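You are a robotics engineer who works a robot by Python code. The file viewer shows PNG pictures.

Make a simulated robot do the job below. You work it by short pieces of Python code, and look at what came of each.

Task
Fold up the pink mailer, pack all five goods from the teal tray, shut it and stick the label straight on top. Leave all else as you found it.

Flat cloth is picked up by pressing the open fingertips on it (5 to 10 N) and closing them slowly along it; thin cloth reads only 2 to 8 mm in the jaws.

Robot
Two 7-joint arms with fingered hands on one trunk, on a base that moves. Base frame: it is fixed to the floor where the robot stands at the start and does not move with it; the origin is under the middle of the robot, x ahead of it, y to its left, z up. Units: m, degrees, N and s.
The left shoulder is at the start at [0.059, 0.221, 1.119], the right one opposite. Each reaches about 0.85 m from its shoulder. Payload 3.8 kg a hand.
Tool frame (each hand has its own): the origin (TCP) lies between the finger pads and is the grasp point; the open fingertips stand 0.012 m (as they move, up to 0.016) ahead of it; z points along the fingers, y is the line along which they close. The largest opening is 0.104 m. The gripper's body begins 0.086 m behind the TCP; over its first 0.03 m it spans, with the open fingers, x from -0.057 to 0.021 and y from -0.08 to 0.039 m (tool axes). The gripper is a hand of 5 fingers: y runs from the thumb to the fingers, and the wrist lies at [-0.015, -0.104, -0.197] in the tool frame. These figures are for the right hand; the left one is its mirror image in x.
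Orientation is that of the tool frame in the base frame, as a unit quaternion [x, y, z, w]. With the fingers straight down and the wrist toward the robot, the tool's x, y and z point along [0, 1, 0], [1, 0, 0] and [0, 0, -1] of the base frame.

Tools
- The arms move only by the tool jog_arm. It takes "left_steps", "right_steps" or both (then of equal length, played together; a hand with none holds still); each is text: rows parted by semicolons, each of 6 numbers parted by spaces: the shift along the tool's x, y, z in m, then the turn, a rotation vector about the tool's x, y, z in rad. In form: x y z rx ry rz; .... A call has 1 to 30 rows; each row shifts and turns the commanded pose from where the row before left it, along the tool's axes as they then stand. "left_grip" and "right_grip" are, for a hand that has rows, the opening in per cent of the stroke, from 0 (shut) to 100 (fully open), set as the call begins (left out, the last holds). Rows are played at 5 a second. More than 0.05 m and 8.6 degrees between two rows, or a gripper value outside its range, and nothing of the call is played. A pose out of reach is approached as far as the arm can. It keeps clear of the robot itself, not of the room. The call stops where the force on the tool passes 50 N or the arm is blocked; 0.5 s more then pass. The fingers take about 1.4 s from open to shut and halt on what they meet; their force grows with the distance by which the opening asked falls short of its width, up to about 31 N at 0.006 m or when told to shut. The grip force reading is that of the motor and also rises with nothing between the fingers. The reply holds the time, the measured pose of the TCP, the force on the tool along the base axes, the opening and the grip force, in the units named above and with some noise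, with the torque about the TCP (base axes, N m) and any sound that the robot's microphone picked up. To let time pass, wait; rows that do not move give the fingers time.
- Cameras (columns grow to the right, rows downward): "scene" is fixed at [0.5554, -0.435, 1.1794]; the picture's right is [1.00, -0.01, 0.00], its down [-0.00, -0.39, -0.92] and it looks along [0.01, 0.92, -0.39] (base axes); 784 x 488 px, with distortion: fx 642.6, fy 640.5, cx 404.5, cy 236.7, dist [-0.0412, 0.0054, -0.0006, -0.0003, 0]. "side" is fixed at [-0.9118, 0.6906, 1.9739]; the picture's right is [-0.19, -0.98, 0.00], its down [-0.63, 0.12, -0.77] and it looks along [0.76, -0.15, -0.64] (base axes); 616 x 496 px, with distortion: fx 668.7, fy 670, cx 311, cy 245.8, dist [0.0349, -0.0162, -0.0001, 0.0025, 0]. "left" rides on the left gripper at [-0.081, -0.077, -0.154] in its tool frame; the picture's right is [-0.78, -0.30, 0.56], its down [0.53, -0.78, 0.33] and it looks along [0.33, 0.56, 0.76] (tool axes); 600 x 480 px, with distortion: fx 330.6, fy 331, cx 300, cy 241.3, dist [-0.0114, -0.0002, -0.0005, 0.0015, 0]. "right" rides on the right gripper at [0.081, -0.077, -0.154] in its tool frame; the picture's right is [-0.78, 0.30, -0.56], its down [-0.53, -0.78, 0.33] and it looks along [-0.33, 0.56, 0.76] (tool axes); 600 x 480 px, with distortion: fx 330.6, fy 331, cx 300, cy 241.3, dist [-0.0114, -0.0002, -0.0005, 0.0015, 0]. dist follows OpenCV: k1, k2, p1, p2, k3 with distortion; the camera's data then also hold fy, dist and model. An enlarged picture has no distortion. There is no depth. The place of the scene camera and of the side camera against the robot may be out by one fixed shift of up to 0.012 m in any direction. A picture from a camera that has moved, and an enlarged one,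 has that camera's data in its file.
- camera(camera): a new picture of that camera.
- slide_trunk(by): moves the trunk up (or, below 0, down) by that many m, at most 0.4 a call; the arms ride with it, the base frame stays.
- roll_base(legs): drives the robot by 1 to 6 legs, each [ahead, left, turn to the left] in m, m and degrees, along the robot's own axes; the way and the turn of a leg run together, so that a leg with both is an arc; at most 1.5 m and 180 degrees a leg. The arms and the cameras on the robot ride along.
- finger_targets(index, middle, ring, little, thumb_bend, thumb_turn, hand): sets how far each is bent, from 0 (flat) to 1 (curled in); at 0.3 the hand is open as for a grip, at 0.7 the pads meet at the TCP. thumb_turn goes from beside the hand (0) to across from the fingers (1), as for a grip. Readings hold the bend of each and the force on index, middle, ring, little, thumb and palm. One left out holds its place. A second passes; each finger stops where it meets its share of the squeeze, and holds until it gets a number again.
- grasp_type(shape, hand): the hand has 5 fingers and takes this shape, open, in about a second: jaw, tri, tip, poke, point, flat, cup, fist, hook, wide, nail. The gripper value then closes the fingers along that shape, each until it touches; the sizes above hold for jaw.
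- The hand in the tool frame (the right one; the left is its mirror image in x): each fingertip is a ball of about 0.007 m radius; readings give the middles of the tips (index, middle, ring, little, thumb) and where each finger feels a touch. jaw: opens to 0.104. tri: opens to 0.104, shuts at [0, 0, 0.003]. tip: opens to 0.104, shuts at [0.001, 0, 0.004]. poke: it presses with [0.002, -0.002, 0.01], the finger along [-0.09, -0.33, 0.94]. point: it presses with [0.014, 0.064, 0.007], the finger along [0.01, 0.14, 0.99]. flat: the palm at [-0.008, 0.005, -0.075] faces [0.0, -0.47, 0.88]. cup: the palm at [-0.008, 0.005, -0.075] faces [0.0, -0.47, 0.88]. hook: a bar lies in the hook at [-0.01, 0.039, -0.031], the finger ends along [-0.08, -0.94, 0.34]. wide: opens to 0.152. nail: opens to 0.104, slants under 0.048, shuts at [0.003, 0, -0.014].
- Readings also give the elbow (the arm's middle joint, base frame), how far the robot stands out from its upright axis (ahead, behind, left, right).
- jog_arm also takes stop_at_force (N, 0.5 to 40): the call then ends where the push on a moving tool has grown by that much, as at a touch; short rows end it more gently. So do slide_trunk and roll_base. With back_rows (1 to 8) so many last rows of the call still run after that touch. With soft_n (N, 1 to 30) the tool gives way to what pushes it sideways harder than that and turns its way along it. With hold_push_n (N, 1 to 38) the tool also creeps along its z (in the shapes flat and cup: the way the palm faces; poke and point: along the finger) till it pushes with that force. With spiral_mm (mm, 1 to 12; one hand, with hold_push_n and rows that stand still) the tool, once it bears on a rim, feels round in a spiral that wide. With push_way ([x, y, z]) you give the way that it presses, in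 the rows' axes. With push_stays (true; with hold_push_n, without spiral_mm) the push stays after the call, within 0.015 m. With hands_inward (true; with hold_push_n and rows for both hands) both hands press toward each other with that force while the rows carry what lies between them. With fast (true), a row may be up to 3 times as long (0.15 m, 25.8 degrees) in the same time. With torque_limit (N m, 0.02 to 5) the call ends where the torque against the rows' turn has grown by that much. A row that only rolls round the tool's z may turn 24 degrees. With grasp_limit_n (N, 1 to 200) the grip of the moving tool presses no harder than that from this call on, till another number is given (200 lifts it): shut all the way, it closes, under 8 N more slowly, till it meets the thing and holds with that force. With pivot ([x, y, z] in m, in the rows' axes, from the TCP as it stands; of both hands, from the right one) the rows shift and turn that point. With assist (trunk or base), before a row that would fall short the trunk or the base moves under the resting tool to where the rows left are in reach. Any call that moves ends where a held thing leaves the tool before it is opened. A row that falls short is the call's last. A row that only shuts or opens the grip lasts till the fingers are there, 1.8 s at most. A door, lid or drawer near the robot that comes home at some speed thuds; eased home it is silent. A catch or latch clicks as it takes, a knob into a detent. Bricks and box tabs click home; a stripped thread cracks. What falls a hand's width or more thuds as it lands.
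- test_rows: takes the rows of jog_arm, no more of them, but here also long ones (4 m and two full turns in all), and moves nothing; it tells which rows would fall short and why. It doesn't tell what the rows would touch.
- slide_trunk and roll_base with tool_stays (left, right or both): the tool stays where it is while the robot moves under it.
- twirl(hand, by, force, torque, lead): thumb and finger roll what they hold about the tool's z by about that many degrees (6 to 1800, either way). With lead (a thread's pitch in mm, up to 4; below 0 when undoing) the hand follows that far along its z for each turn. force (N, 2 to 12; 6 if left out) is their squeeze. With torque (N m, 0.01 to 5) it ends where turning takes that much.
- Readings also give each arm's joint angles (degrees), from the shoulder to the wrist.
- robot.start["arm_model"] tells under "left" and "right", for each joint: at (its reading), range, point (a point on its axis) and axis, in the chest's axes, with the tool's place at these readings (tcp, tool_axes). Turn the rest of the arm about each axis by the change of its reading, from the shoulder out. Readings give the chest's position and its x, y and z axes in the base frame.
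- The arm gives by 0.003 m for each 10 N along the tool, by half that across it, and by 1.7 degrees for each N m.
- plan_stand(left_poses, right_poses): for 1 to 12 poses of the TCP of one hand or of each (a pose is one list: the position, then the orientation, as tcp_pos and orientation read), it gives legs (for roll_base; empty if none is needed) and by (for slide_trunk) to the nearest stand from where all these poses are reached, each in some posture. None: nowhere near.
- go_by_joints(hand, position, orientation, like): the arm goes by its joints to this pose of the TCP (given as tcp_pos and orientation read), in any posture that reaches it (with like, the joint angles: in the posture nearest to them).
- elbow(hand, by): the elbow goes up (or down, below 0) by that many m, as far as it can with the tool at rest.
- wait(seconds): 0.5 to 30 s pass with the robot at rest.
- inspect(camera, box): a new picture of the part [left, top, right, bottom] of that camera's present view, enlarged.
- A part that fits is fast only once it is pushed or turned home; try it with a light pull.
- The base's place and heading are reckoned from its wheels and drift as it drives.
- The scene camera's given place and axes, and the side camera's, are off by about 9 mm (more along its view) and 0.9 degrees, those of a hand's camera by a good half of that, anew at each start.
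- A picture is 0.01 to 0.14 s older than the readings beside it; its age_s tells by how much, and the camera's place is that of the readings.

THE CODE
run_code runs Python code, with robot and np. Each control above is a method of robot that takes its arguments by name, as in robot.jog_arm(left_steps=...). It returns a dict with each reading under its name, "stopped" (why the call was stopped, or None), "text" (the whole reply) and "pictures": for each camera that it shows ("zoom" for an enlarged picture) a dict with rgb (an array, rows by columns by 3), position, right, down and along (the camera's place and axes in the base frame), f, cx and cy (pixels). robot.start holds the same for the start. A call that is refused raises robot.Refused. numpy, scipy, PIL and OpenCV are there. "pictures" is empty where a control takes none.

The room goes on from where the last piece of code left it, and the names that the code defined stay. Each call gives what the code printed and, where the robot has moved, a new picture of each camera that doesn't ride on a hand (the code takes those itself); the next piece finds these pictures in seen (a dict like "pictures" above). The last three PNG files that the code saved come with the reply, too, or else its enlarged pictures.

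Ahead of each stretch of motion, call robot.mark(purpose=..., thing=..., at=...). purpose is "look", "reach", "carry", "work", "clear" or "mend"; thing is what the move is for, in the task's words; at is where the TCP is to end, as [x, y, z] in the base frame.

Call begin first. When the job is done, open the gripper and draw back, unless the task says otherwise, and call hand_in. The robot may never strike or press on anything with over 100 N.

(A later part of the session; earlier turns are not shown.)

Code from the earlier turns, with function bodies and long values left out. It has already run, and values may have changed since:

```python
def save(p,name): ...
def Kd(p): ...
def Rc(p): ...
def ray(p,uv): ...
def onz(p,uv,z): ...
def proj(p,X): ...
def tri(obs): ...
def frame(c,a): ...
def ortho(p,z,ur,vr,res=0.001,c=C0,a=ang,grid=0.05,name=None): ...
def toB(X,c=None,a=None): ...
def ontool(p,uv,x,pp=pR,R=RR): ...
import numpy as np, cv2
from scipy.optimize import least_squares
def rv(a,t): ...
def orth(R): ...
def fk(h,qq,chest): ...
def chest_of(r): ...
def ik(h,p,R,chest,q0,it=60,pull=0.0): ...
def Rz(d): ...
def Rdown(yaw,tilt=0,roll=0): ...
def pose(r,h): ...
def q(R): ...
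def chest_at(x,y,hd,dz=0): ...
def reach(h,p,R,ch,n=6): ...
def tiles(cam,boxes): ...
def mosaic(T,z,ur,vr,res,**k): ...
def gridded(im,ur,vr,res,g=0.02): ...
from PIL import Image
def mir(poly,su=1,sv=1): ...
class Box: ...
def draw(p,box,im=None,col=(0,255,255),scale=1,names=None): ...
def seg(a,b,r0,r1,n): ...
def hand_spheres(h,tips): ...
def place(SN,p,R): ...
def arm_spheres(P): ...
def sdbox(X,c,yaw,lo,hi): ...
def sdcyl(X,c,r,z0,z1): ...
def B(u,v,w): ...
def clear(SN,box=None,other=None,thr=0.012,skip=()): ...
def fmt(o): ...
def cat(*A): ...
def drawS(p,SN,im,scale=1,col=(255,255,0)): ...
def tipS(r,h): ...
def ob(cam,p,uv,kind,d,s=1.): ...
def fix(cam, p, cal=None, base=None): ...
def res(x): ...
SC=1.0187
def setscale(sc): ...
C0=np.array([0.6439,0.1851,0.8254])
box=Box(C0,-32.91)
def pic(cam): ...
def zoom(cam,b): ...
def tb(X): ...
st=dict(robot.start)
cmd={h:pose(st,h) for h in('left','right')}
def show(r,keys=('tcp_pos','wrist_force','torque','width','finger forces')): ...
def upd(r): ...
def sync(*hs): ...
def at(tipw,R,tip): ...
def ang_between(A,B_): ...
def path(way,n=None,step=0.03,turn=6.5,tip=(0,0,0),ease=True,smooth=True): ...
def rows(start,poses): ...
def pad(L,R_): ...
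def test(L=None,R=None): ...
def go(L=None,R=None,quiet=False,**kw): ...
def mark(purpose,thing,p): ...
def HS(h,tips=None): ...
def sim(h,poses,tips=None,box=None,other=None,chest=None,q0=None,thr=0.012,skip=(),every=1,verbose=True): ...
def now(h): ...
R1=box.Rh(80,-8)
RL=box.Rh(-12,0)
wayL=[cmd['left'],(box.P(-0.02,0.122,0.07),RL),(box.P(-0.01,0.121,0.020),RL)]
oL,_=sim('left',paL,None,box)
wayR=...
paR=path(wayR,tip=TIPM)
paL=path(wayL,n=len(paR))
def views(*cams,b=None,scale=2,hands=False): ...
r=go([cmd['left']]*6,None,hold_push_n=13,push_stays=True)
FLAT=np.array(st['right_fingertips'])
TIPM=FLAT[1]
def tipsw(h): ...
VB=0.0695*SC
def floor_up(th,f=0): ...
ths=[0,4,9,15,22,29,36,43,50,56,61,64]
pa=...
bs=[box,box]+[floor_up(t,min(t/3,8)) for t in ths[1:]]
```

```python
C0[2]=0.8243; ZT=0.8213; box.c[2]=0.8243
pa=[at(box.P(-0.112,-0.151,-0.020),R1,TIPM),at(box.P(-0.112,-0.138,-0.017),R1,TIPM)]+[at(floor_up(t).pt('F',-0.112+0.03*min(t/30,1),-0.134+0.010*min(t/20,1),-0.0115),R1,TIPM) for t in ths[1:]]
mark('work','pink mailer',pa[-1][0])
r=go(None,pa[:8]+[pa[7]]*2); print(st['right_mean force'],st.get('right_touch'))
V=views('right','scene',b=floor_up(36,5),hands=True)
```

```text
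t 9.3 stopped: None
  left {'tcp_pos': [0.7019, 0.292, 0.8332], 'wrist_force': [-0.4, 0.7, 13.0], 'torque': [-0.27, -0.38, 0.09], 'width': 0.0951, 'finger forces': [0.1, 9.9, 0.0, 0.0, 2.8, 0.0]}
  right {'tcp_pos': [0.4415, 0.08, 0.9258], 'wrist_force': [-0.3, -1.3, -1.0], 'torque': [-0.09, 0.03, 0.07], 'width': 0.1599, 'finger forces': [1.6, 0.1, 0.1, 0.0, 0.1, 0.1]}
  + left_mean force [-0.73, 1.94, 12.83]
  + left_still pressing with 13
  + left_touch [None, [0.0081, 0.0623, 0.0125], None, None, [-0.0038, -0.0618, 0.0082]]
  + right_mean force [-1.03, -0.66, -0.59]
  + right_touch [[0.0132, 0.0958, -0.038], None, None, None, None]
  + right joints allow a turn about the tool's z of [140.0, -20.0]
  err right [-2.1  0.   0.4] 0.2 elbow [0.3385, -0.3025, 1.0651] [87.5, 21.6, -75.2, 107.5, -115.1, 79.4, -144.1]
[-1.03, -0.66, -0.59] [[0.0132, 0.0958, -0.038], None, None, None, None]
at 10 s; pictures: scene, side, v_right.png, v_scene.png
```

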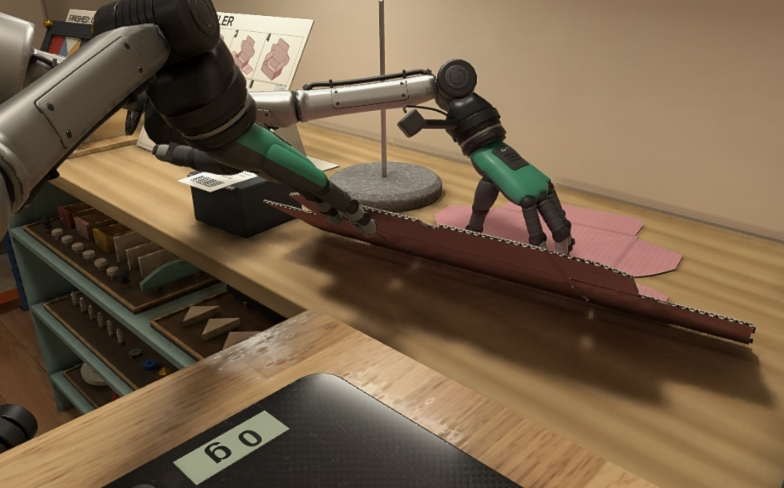

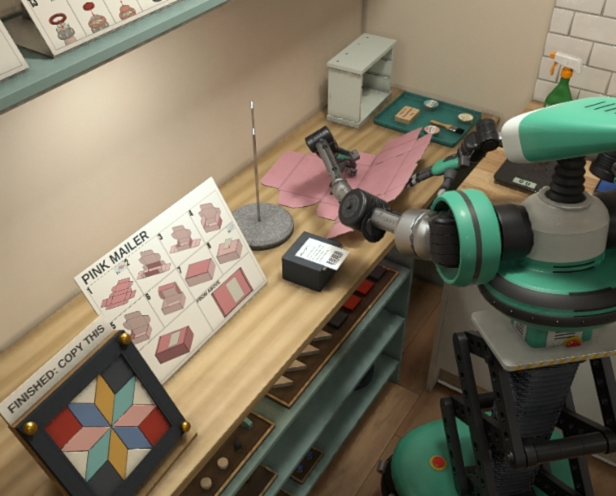

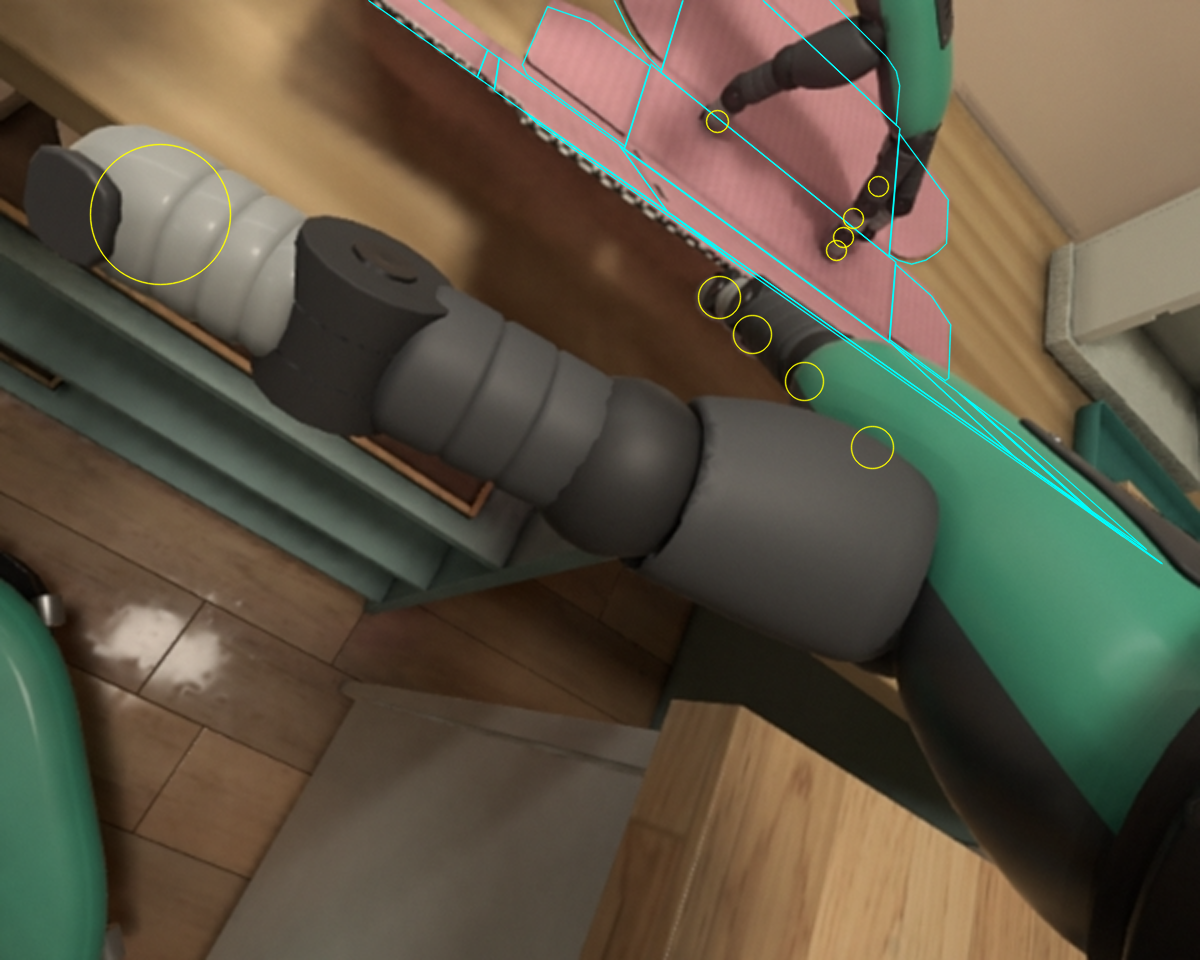

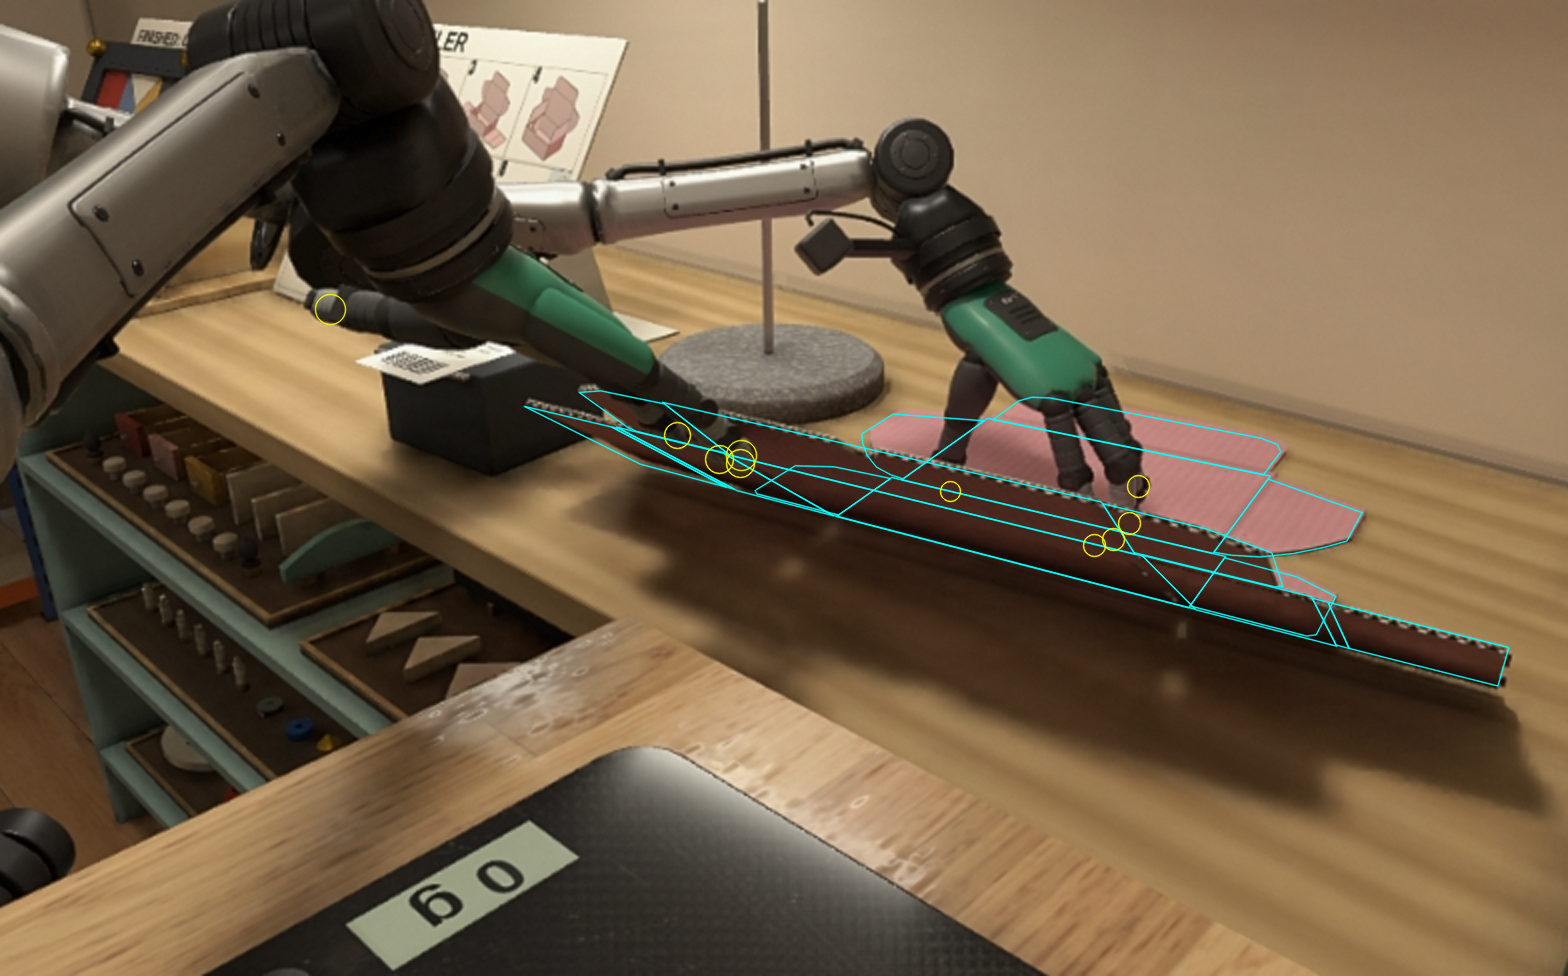

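```python
e=pa[11]
back=[(e[0]+box.R@np.array([0,-0.018,-0.004]),R1),(e[0]+box.R@np.array([0,-0.045,-0.008]),R1),(e[0]+box.R@np.array([0,-0.075,-0.006]),R1),(e[0]+box.R@np.array([0,-0.095,0.0]),R1)]
r=go(None,pa[8:12]+[e]*2); print(st['right_mean force'],st.get('right_touch'))
A1=pic('scene')
mark('clear','pink mailer',back[-1][0])
r=go(None,back)
lib4=r'''
def fitbox(b,obs,free,prior=None,verbose=True):
    """obs: (picture, uv, panel, (u,v) in unscaled mm[, w]); free: names among x y z yaw tx ty and panel names"""
    def mk(x):
        c=b.copy()
        for k,d in zip(free,x):
            if k in('x','y','z'): c.c['xyz'.index(k)]+=d/1000
            elif k=='yaw': c.yaw+=d
            elif k in('tx','ty'): c.tilt[['tx','ty'].index(k)]+=d
            else: c.a[k]=c.a.get(k,0)+d
        return c
    def f(x):
        c=mk(x); r=[]
        for o in obs:
            p,uv,n,m=o[:4]; X=c.pt(n,m[0]*SC/1000,m[1]*SC/1000,o[4]/1000 if len(o)>4 else 0)
            r+=list((proj(p,X)[0]-uv)/p['f']*np.linalg.norm(X-p['position'])*1000)
        return np.r_[r,x/30]
    o=least_squares(f,np.zeros(len(free))); c=mk(o.x)
    if verbose: print('fit',c.c,round(c.yaw,2),c.tilt,{k:round(float(v),1) for k,v in c.a.items()},'res mm',o.fun[:-len(free)].round(1))
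    return c
'''
open('lib4.py','w').write(lib4); exec(lib4)
A2=pic('scene')
Image.fromarray(draw(A1,floor_up(61,5),scale=2)).save('a.png')
Image.fromarray(draw(A2,floor_up(40,0),scale=2)).save('b.png')
```

```text
t 15.4 stopped: None
  left {'tcp_pos': [0.702, 0.2925, 0.8331], 'wrist_force': [2.6, -0.4, 12.0], 'torque': [-0.14, -0.26, 0.04], 'width': 0.0937, 'finger forces': [0.0, 8.0, 0.1, 0.1, 4.2, 0.0]}
  right {'tcp_pos': [0.4775, 0.1312, 0.9848], 'wrist_force': [-1.1, -0.7, -1.0], 'torque': [-0.09, 0.07, 0.04], 'width': 0.1593, 'finger forces': [0.1, 1.4, 0.0, 0.0, 0.1, 0.1]}
  + left_mean force [2.22, 0.45, 12.07]
  + left_still pressing with 13
  + left_touch [None, [0.0072, 0.0619, 0.0112], None, None, [-0.0035, -0.062, 0.008]]
  + right_mean force [-0.19, -0.57, -0.68]
  + right_touch [None, [-0.0061, 0.118, -0.024], None, None, None]
  + right joints allow a turn about the tool's z of [100.0, -20.0]
  err right [1.2 0.6 0.3] 0.1 elbow [0.3529, -0.2387, 1.1019] [94.9, 8.9, -72.4, 90.1, -110.3, 82.1, -148.6]
[-0.19, -0.57, -0.68] [None, [-0.0061, 0.118, -0.024], None, None, None]
t 16.8 stopped: None
  left {'tcp_pos': [0.7016, 0.2924, 0.8332], 'wrist_force': [3.0, 0.8, 13.2], 'torque': [-0.14, -0.23, 0.03], 'width': 0.0957, 'finger forces': [0.0, 9.3, 0.1, 0.0, 4.8, 0.0]}
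  right {'tcp_pos': [0.4245, 0.0512, 0.9859], 'wrist_force': [0.7, -0.4, 0.3], 'torque': [0.01, 0.03, -0.01], 'width': 0.1593, 'finger forces': [0.0, 0.0, 0.1, 0.1, 0.1, 0.0]}
  + left_still pressing with 13
  + left_touch [None, [0.0083, 0.0617, 0.0109], None, None, [-0.0033, -0.0625, 0.0072]]
  + right joints allow a turn about the tool's z of [160.0, -20.0]
  err right [-0.2  0.4  1.4] 0.3 elbow [0.3316, -0.3195, 1.088] [90.9, 25.5, -69.0, 113.1, -108.7, 85.5, -143.4]
at 17 s; pictures: scene, side, a.png, b.png
```

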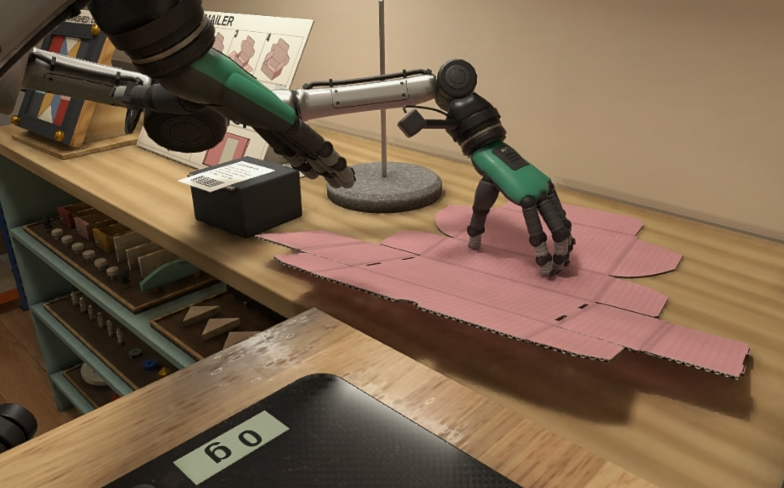

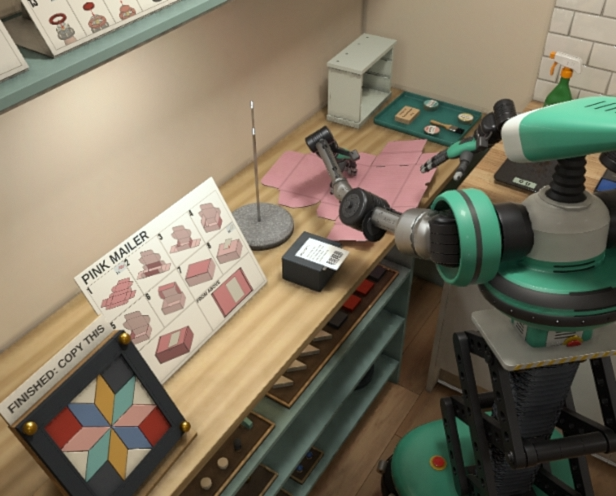

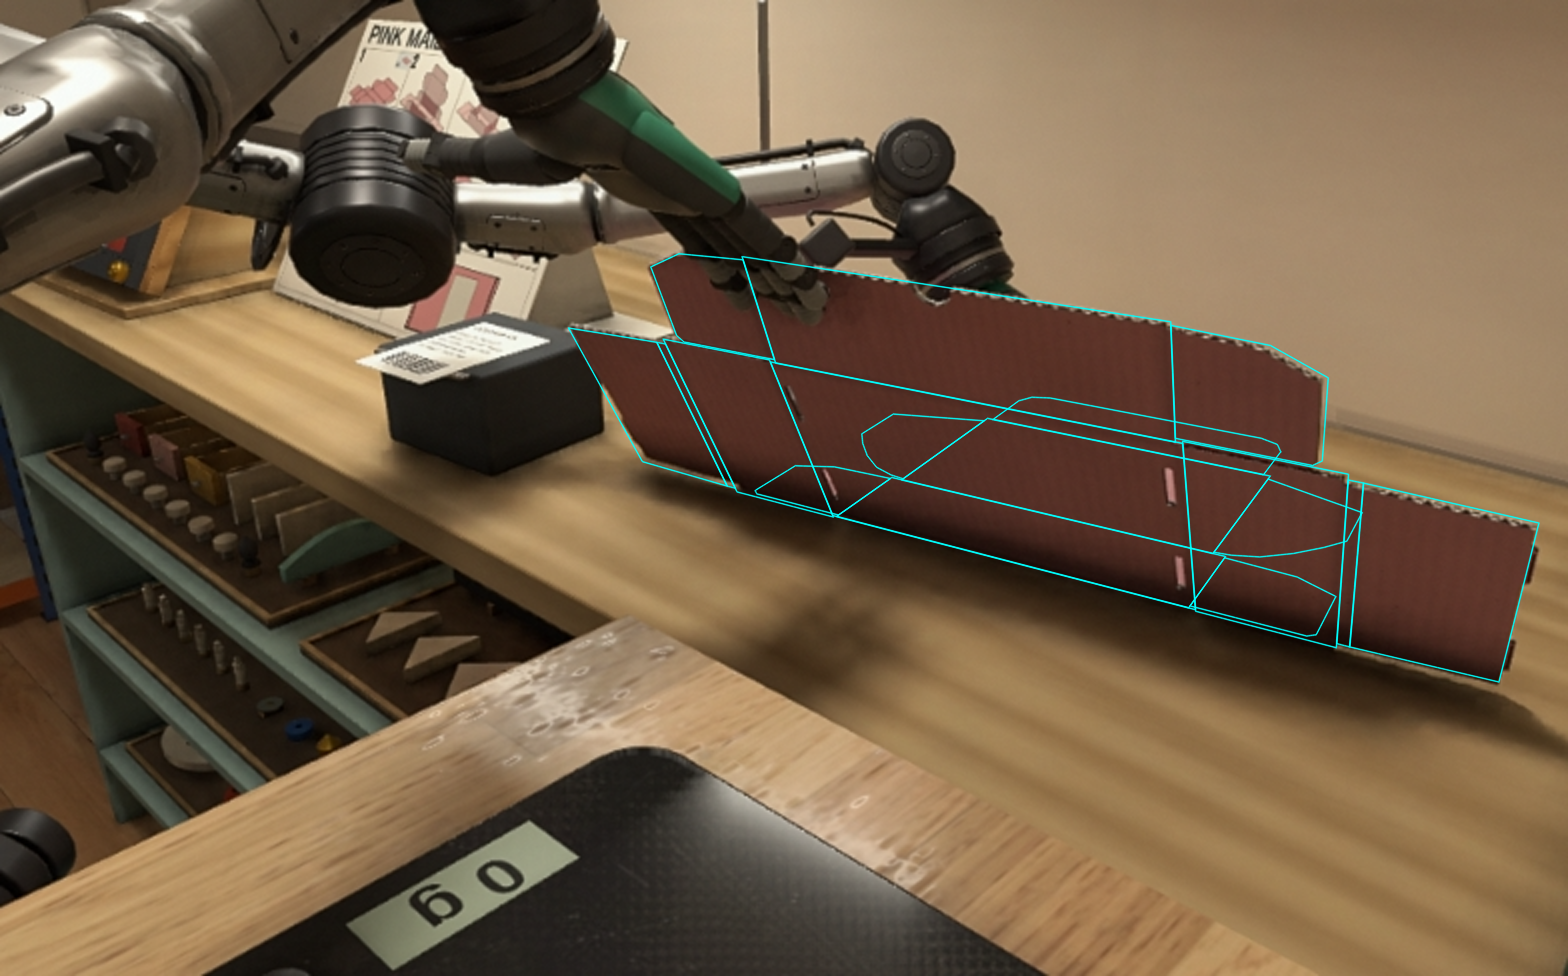

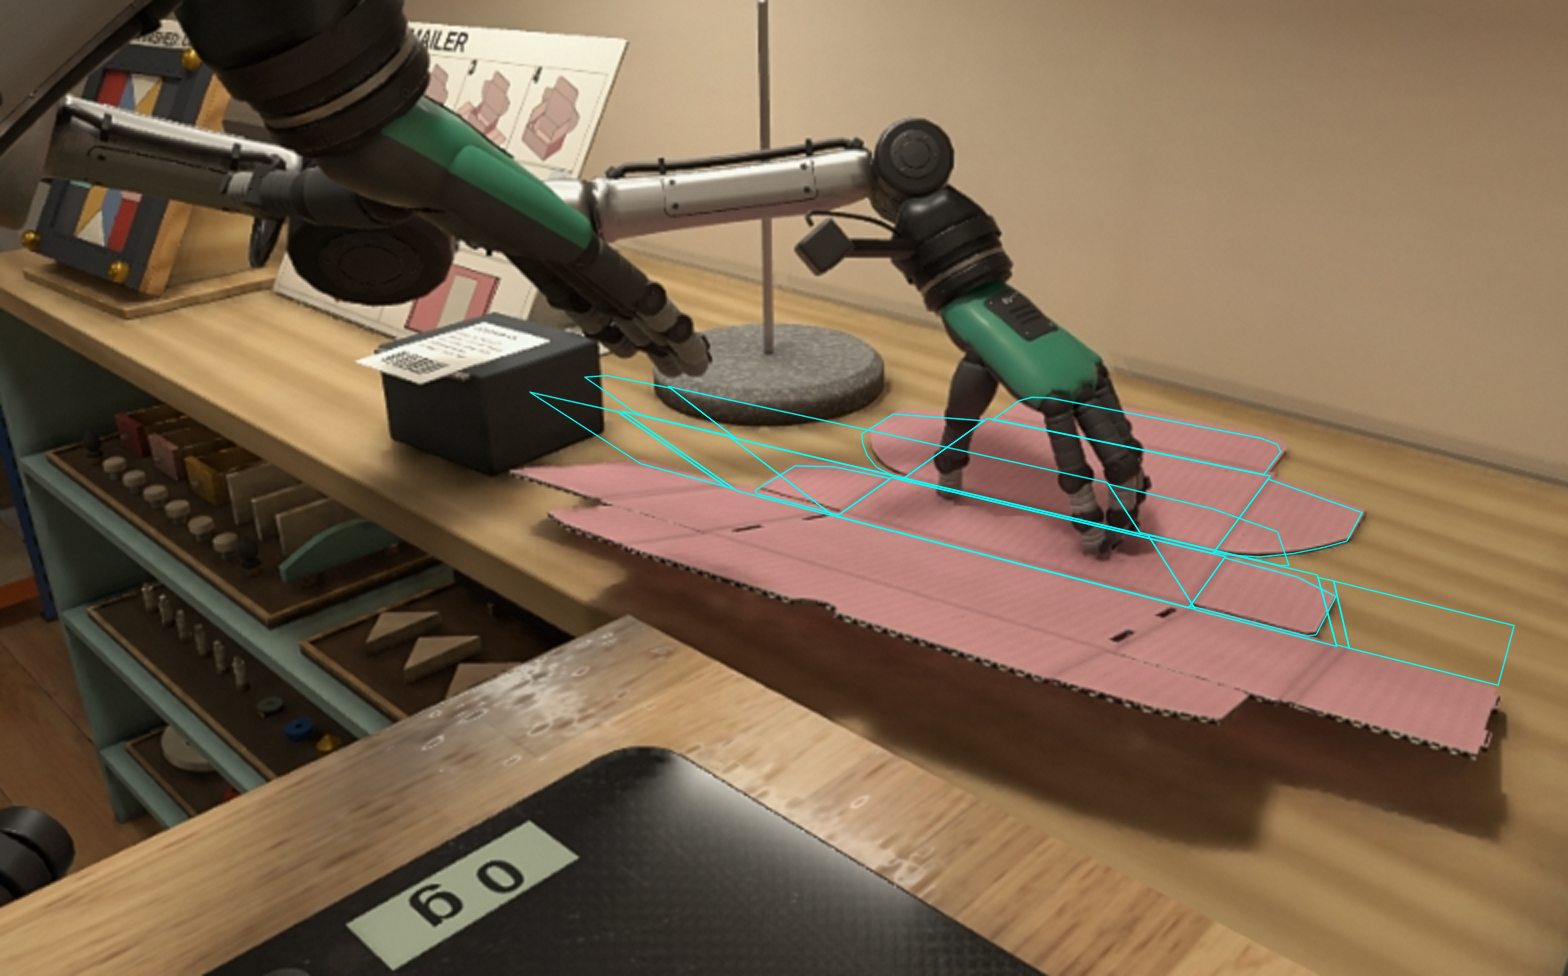

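```python
def fit_up(obs):
    def f(x):
        b=floor_up(x[0],x[1]); return np.concatenate([proj(p,b.pt(n,m[0]*SC/1e3,m[1]*SC/1e3))[0]-uv for p,uv,n,m in obs])
    o=least_squares(f,[20,0]); print(o.x,o.fun.round(1))
h2=lambda x,y:(np.array([x,y])+0.5)/2-0.5
fit_up([(A2,h2(1481,749),'iR',(267.5,-64)),(A2,h2(1220,716),'eFR',(179,-125)),(A2,h2(509,470),'iL',(-267.5,-64)),(A2,h2(548,512),'eFL',(-179,-125)),(A2,h2(1122,636),'floor',(110,-36.8))])
fit_up([(A1,h2(1537,522),'iR',(267.5,-64)),(A1,h2(1327,378),'eFR',(179,-125)),(A1,h2(570,327),'iL',(-267.5,-64)),(A1,h2(651,267),'eFL',(-179,-125))])
Z=zoom('scene',[560,280,770,410])
```

```text
[17.8524 -0.6079] [ 1.1 -0.3  5.   0.3 -1.1  1.8 -0.5  1.   2.5 -0.5]
[61.1888  4.0007] [ 0.8 -0.2  0.3 -0.1 -0.8 -0.  -0.5 -0.2]
at 19 s; pictures: 082_zoom.png
```

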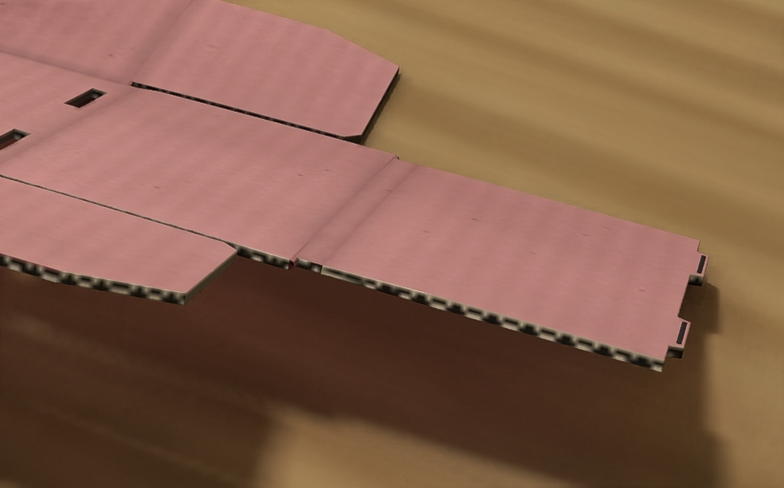

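```python
sync('left')
bcur=floor_up(17.8,0)
R2=box.Rh(82,-3)
tgtR=at(box.P(0.0,-0.012,0.045),R2,TIPM)
paR=path([cmd['right'],at(box.P(-0.04,-0.05,0.12),R2,TIPM),tgtR],tip=TIPM)
RL2=box.Rh(40,-8)
p0,R0=cmd['left']
paL=path([cmd['left'],(p0+[0,0,0.035],R0),(box.P(-0.12,0.12,0.10),box.Rh(10,-2)),(box.P(-0.235,0.085,0.115),RL2)])
paR=path([cmd['right'],at(box.P(-0.04,-0.05,0.13),R2,TIPM),tgtR],tip=TIPM,n=len(paL))
oL,_=sim('left',paL,None,bcur,thr=0.015); oR,_=sim('right',paR,None,bcur,oL,thr=0.015); print(len(paL))
test(paL,paR)
```

```text
11   ('q', [31.0, 69.0, -7.0, 112.0, 62.0, -87.0, 30.0], 'elb', [0.13, 0.49, 1.03])
11  middle/floor:9 index/floor:12 ring/floor:13 ('q', [82.0, 13.0, -77.0, 79.0, -118.0, 62.0, -164.0], 'elb', [0.34, -0.26, 1.04])
12
every row is in reach
left fingertips at the last pose, as now bent (base frame): [[0.551, 0.385, 0.922], [0.549, 0.402, 0.921], [0.549, 0.419, 0.925], [0.547, 0.434, 0.945], [0.437, 0.377, 0.943]]
right fingertips at the last pose, as now bent (base frame): [[0.613, 0.183, 0.876], [0.636, 0.176, 0.872], [0.648, 0.155, 0.876], [0.65, 0.125, 0.89], [0.456, 0.148, 0.943]]
at 21 s; pictures: scene, side
```

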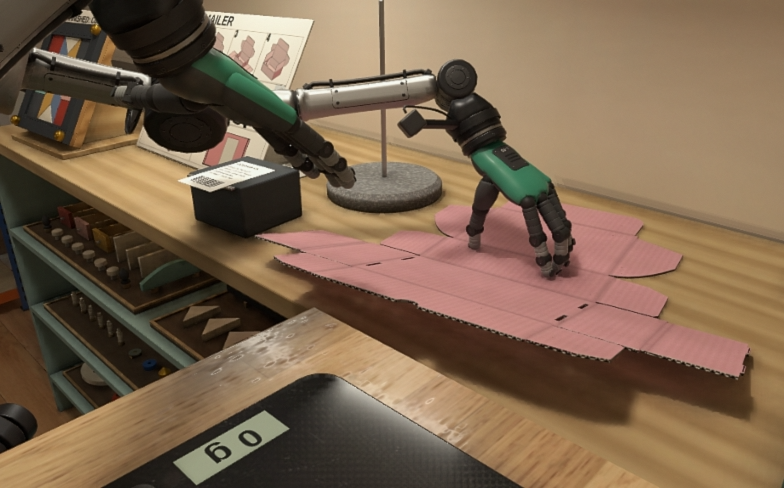

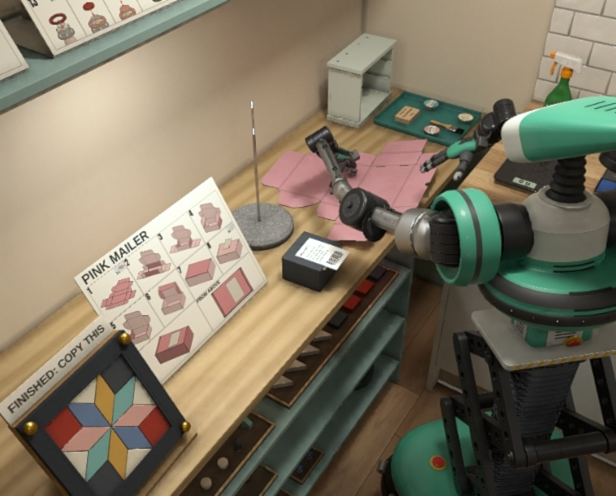

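```python
mark('reach','pink mailer',tgtR[0])
r=go(paL,paR,quiet=True); print(r['stopped'])
pd=at(box.P(0.0,-0.012,0.011),R2,TIPM)
mark('work','pink mailer',pd[0])
r=go(None,path([cmd['right'],pd],n=4),quiet=True); print(st['right_wrist_force'],st['right_finger forces'])
r=go(None,[cmd['right']]*6,hold_push_n=15,push_stays=True); print(st['right_bend'],box.inv(tipsw('right')))
mark('reach','pink mailer',cmd['left'][0])
r=upd(robot.grasp_type(shape='point',hand='left')); print(st['left_bend'],st['left_fingertips'])
V=views('left','scene',b=box.copy(B=13),hands=True)
```

```text
None
[-0.7, 0.2, -0.9] [0.1, 0.0, 0.1, 0.0, 0.0, 0.0]
t 27.4 stopped: None
  left {'tcp_pos': [0.4926, 0.3837, 0.9333], 'wrist_force': [0.2, 0.0, -0.2], 'torque': [0.04, 0.0, 0.0], 'width': 0.1036, 'finger forces': [0.0, 0.1, 0.0, 0.0, 0.0, 0.0]}
  right {'tcp_pos': [0.5587, 0.1, 0.8044], 'wrist_force': [-1.2, -2.3, 9.5], 'torque': [0.79, -0.83, -0.06], 'width': 0.1596, 'finger forces': [0.1, 9.3, 0.7, 0.1, 0.1, 0.0]}
  + left_mean force [0.12, -0.02, 0.44]
  + right_mean force [-0.68, -1.14, 5.42]
  + right_still pressing with 15
  + right_touch [None, [-0.0107, 0.1084, -0.018], [-0.0335, 0.0972, -0.0185], None, None]
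  + right joints allow a turn about the tool's z of [100.0, 0.0]
  err right [ -0.6  -0.9 -17.7] 2.4 elbow [0.3316, -0.2662, 1.017] [77.8, 14.3, -80.2, 79.0, -121.7, 54.7, -163.2]
[0.0, 0.0, 0.0, 0.0, 0.23, 0.03] [[-0.0245 -0.0198  0.005 ]
 [ 0.0006 -0.0116  0.002 ]
 [ 0.0203 -0.0249  0.0032]
 [ 0.0385 -0.0494  0.017 ]
 [-0.1374 -0.1375  0.0641]]
[0.25, 0.99, 0.96, 0.96, 0.96, 0.58] [[-0.0143, 0.0683, -0.0022], [0.0099, -0.0077, -0.0557], [0.025, -0.0108, -0.0573], [0.0372, -0.0109, -0.0611], [-0.0186, 0.0328, -0.026]]
at 29 s; pictures: scene, side, v_left.png, v_scene.png
```

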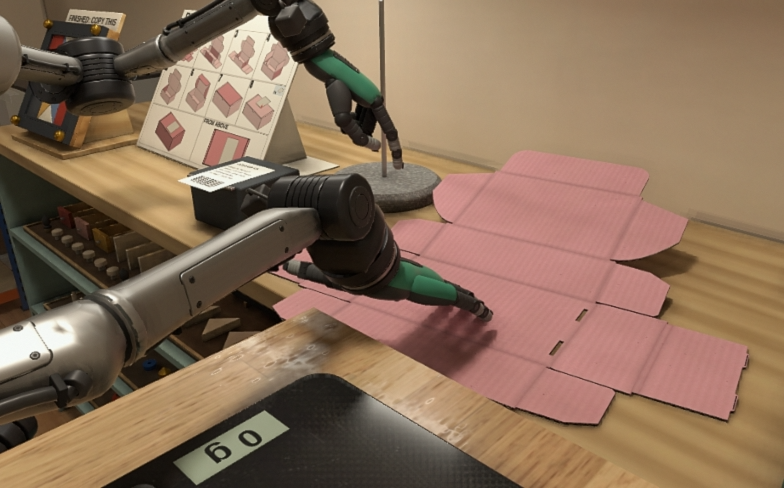

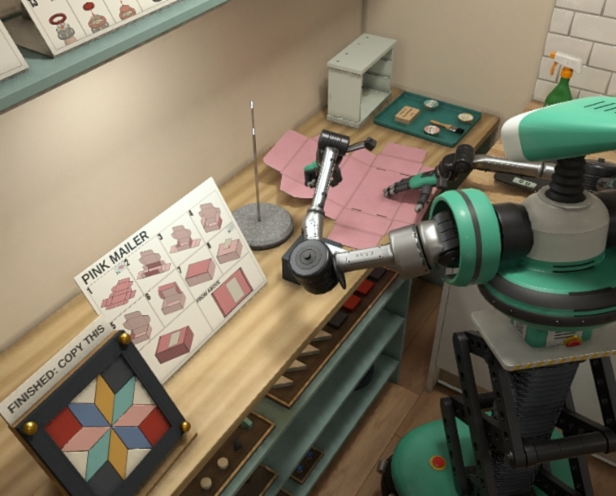

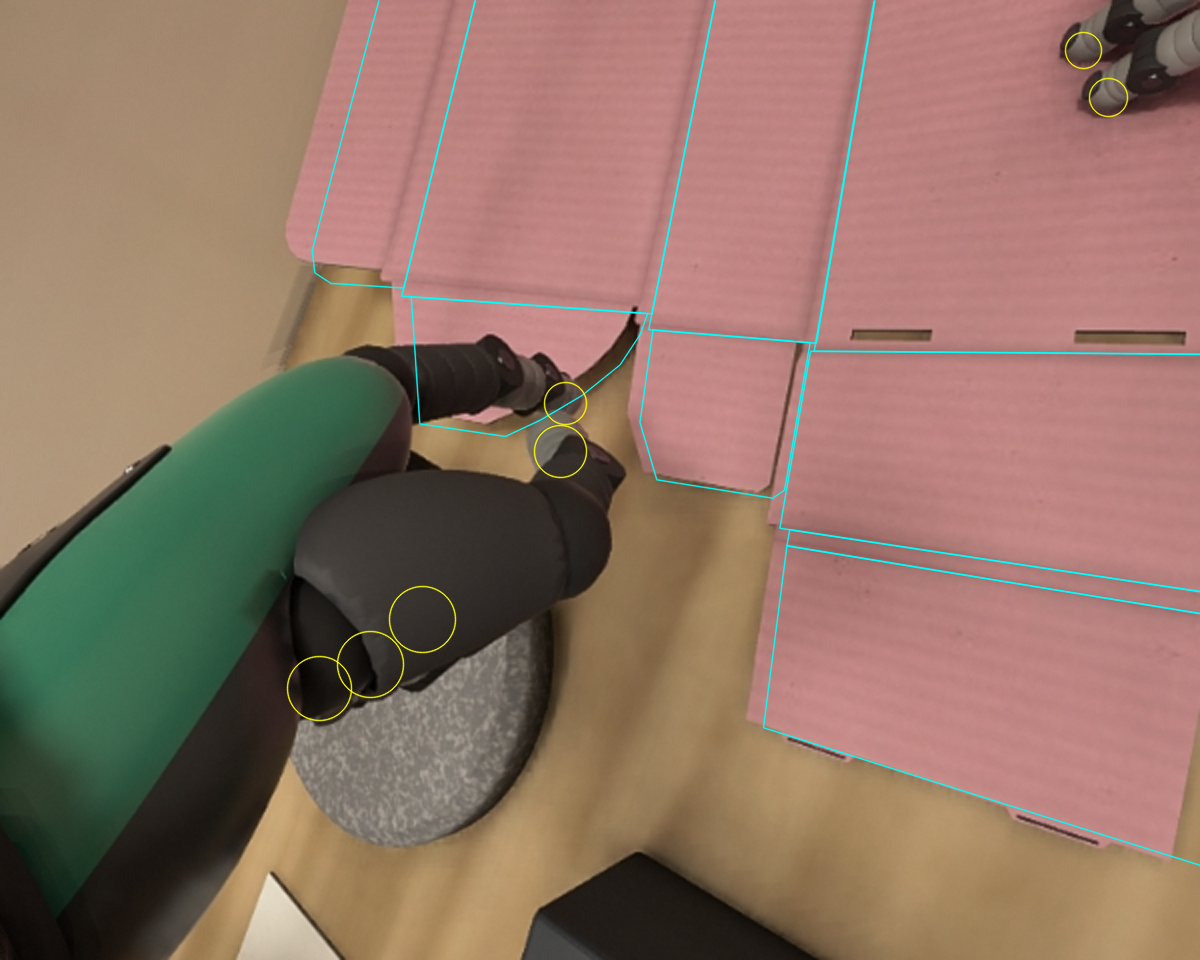

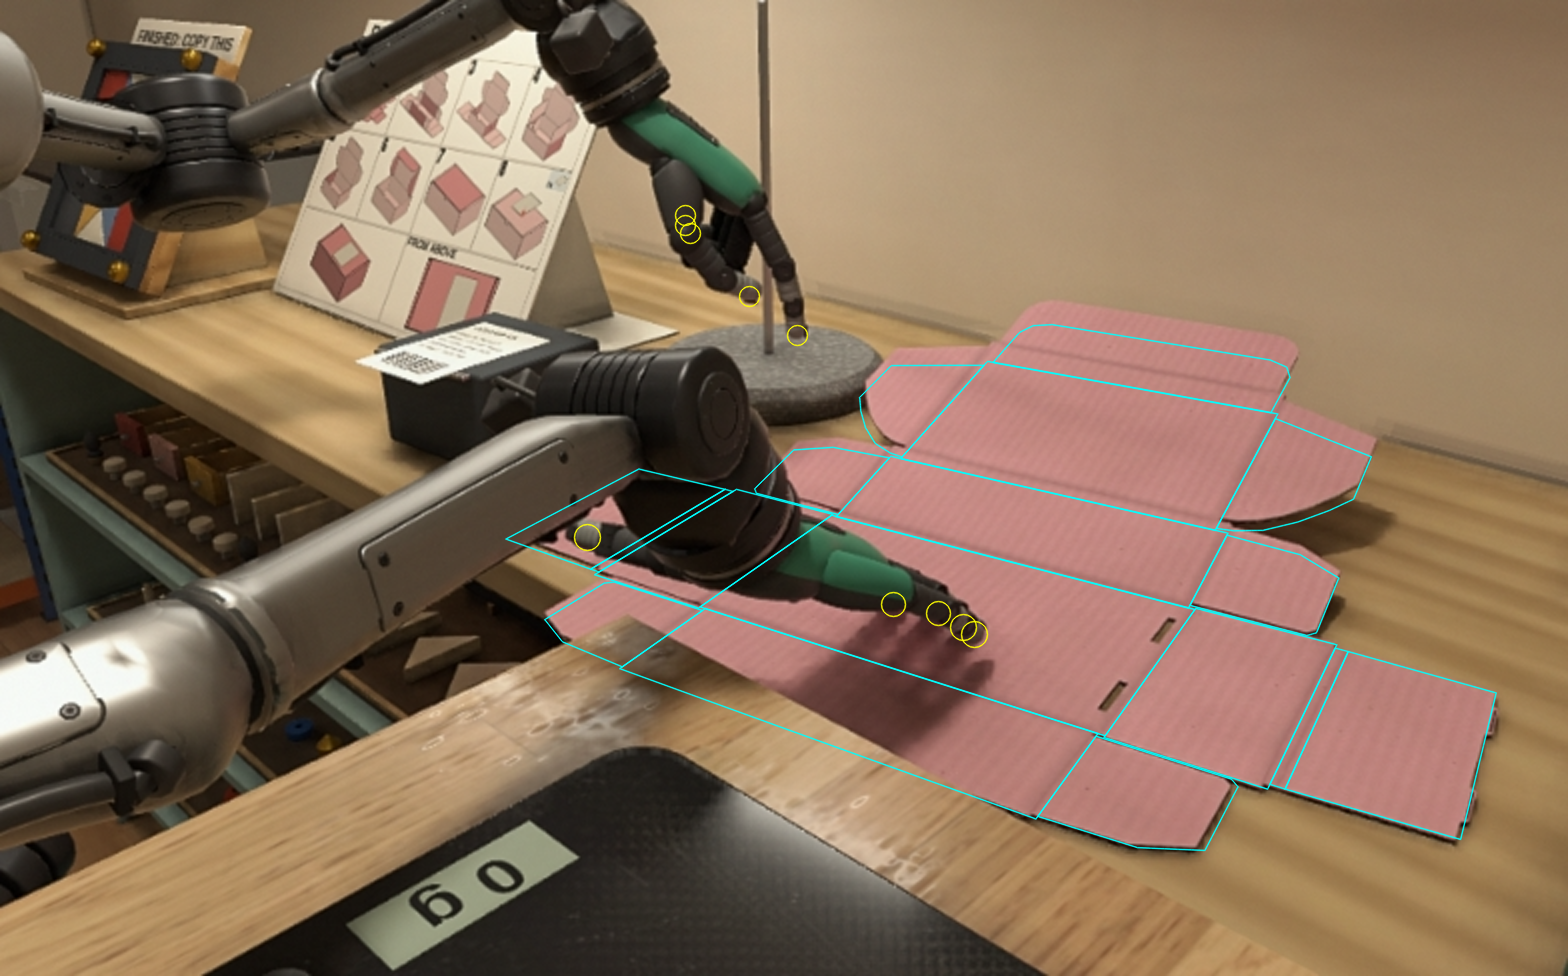

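```python
pl=V['left']; ps=V['scene']
bL=fitbox(box.copy(B=15),[(pl,h2(891,335),'floor',(-110,36.8)),(pl,h2(1130,337),'floor',(-110,-36.8)),(pl,h2(748,719),'iL',(-267.5,64)),(pl,h2(381,277),'lid',(-105,278)),(pl,h2(629,410),'eBL',(-155,137.5)),(pl,h2(489,423),'wL',(-170,201))],['x','y','yaw','B'])
bS=fitbox(box.copy(B=15),[(ps,h2(1163,630),'floor',(110,36.8)),(ps,h2(1115,696),'floor',(110,-36.8)),(ps,h2(1494,689),'iR',(267.5,64)),(ps,h2(1463,834),'iR',(267.5,-64)),(ps,h2(1376,437),'wR',(170,249)),(ps,h2(1340,571),'eBR',(179,125)),(ps,h2(890,347),'wL',(-170,249))],['x','y','yaw','B'])
r=upd(robot.finger_targets(hand='left',index=0,thumb_turn=0.25,thumb_bend=0.96)); print(st['left_bend'],st['left_fingertips'])
```

```text
fit [0.6454 0.1868 0.8243] -33.73 [0. 0. 0.] {'B': 17.2} res mm [ 0.2 -0.2 -0.9 -0.3  0.2  0.   0.3 -1.1  0.2  1.5  0.6  0.4]
fit [0.6449 0.1875 0.8243] -33.01 [0. 0. 0.] {'B': 17.6} res mm [ 1.4  0.   1.2 -0.2  0.8  0.8 -1.8  0.9 -1.3 -0.5 -0.4 -0.7  0.3  0.4]
[0.0, 1.0, 1.0, 1.0, 1.0, 0.79] [[-0.0115, 0.096, -0.0249], [0.0099, -0.0067, -0.0572], [0.0253, -0.01, -0.0625], [0.037, -0.0101, -0.0665], [-0.0277, 0.0318, -0.0303]]
at 31 s; pictures: scene, side
```

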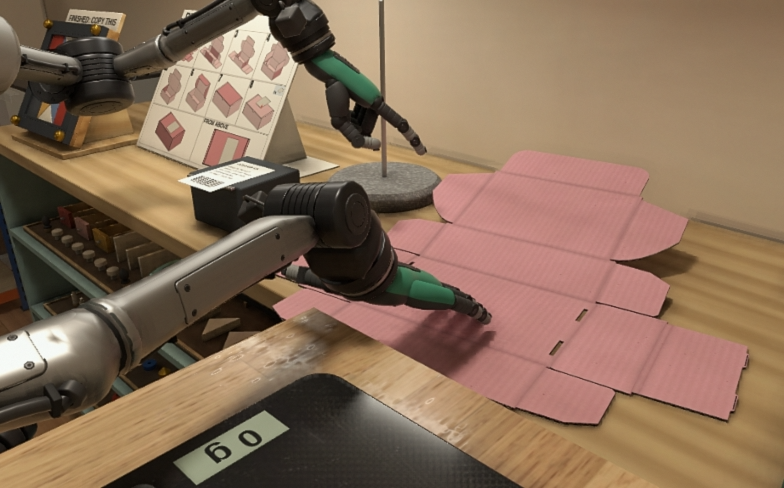

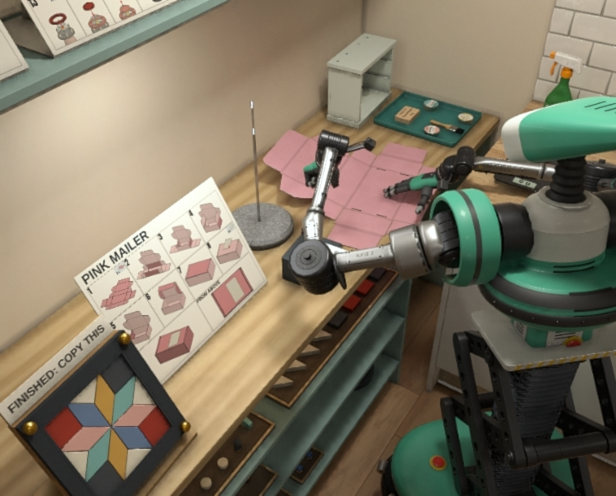

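```python
r=robot.camera(camera='scene'); print([k for k in r.keys()]); 
if 'left_bend' in r: upd(r); print(st['left_bend'],st['left_fingertips'],st['right_wrist_force'],st['right_finger forces'],st['right_tcp_pos'])
z=zoom('scene',[260,20,470,170]); im=np.ascontiguousarray(z['rgb']).copy(); im=cv2.convertScaleAbs(im,alpha=1.4)
Image.fromarray(im).save('a.png')
drawS(z,place(HS('left'),*pose(st,'left')),im); Image.fromarray(im).save('b.png')
V=views('left',hands=True)
```

```text
['stopped', 'text', 'taken', 'pictures']
at 31 s; pictures: a.png, b.png, v_left.png
```

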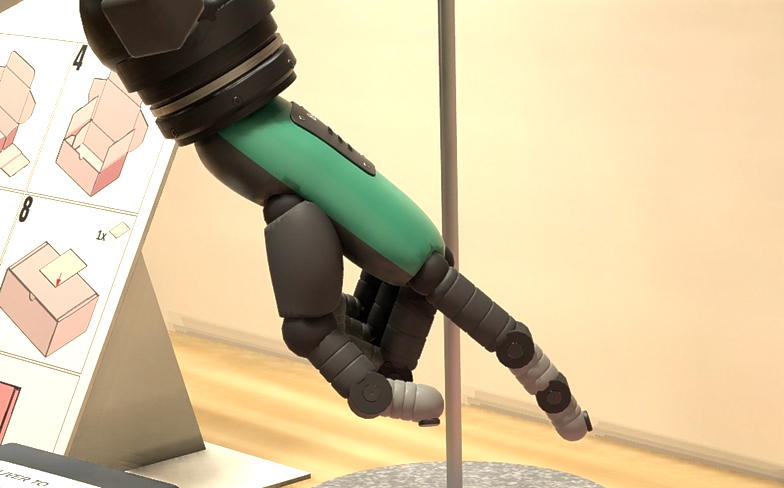

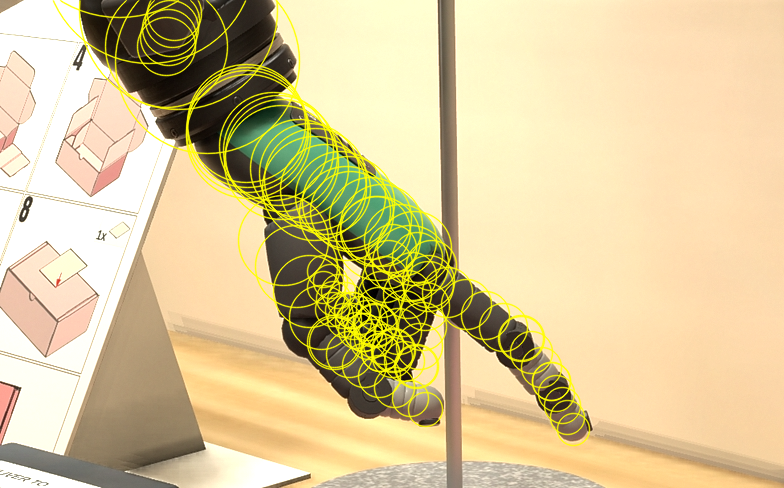

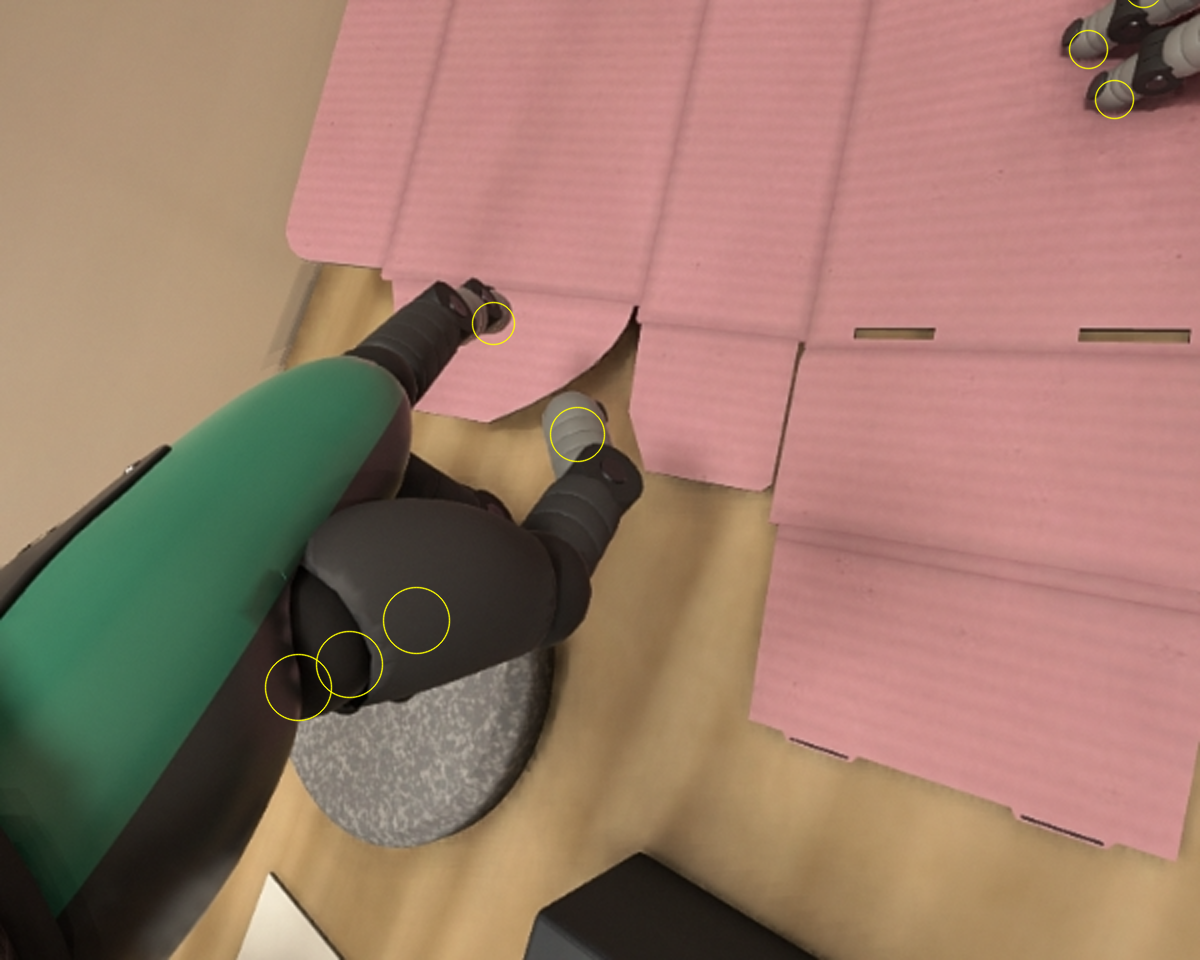

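```python
box=bL.copy(); box.yaw=-33.4; box.c=(bL.c+bS.c)/2
TIPL=np.array(st['left_fingertips'][0])
E=box.pt('wL',-0.159*SC,0.184*SC,-0.003); print(box.inv(E))
Ra=box.Rh(40,-4); hd=box.R@np.array([np.cos(np.radians(40)),np.sin(np.radians(40)),0])
pre=at(np.r_[(E-hd*0.022)[:2],ZT+0.022],Ra,TIPL)
pa=path([cmd['left'],at(np.r_[(E-hd*0.03)[:2],ZT+0.05],Ra,TIPL),pre],tip=TIPL,step=0.022)
sim('left',pa,None,box,now('right'),thr=0.015)
tt=np.array(st['left_fingertips']); tt[4]=[-0.05,0.03,-0.06]; sim('left',pa,tt,box,now('right'),thr=0.015); print(len(pa))
```

```text
[[-0.162   0.1827  0.0316]]
6   ('q', [4.0, 66.0, 6.0, 109.0, 54.0, -67.0, 23.0], 'elb', [0.08, 0.49, 1.0])
6   ('q', [4.0, 66.0, 6.0, 109.0, 54.0, -67.0, 23.0], 'elb', [0.08, 0.49, 1.0])
7
at 31 s; pictures: none, as the robot has not moved
```

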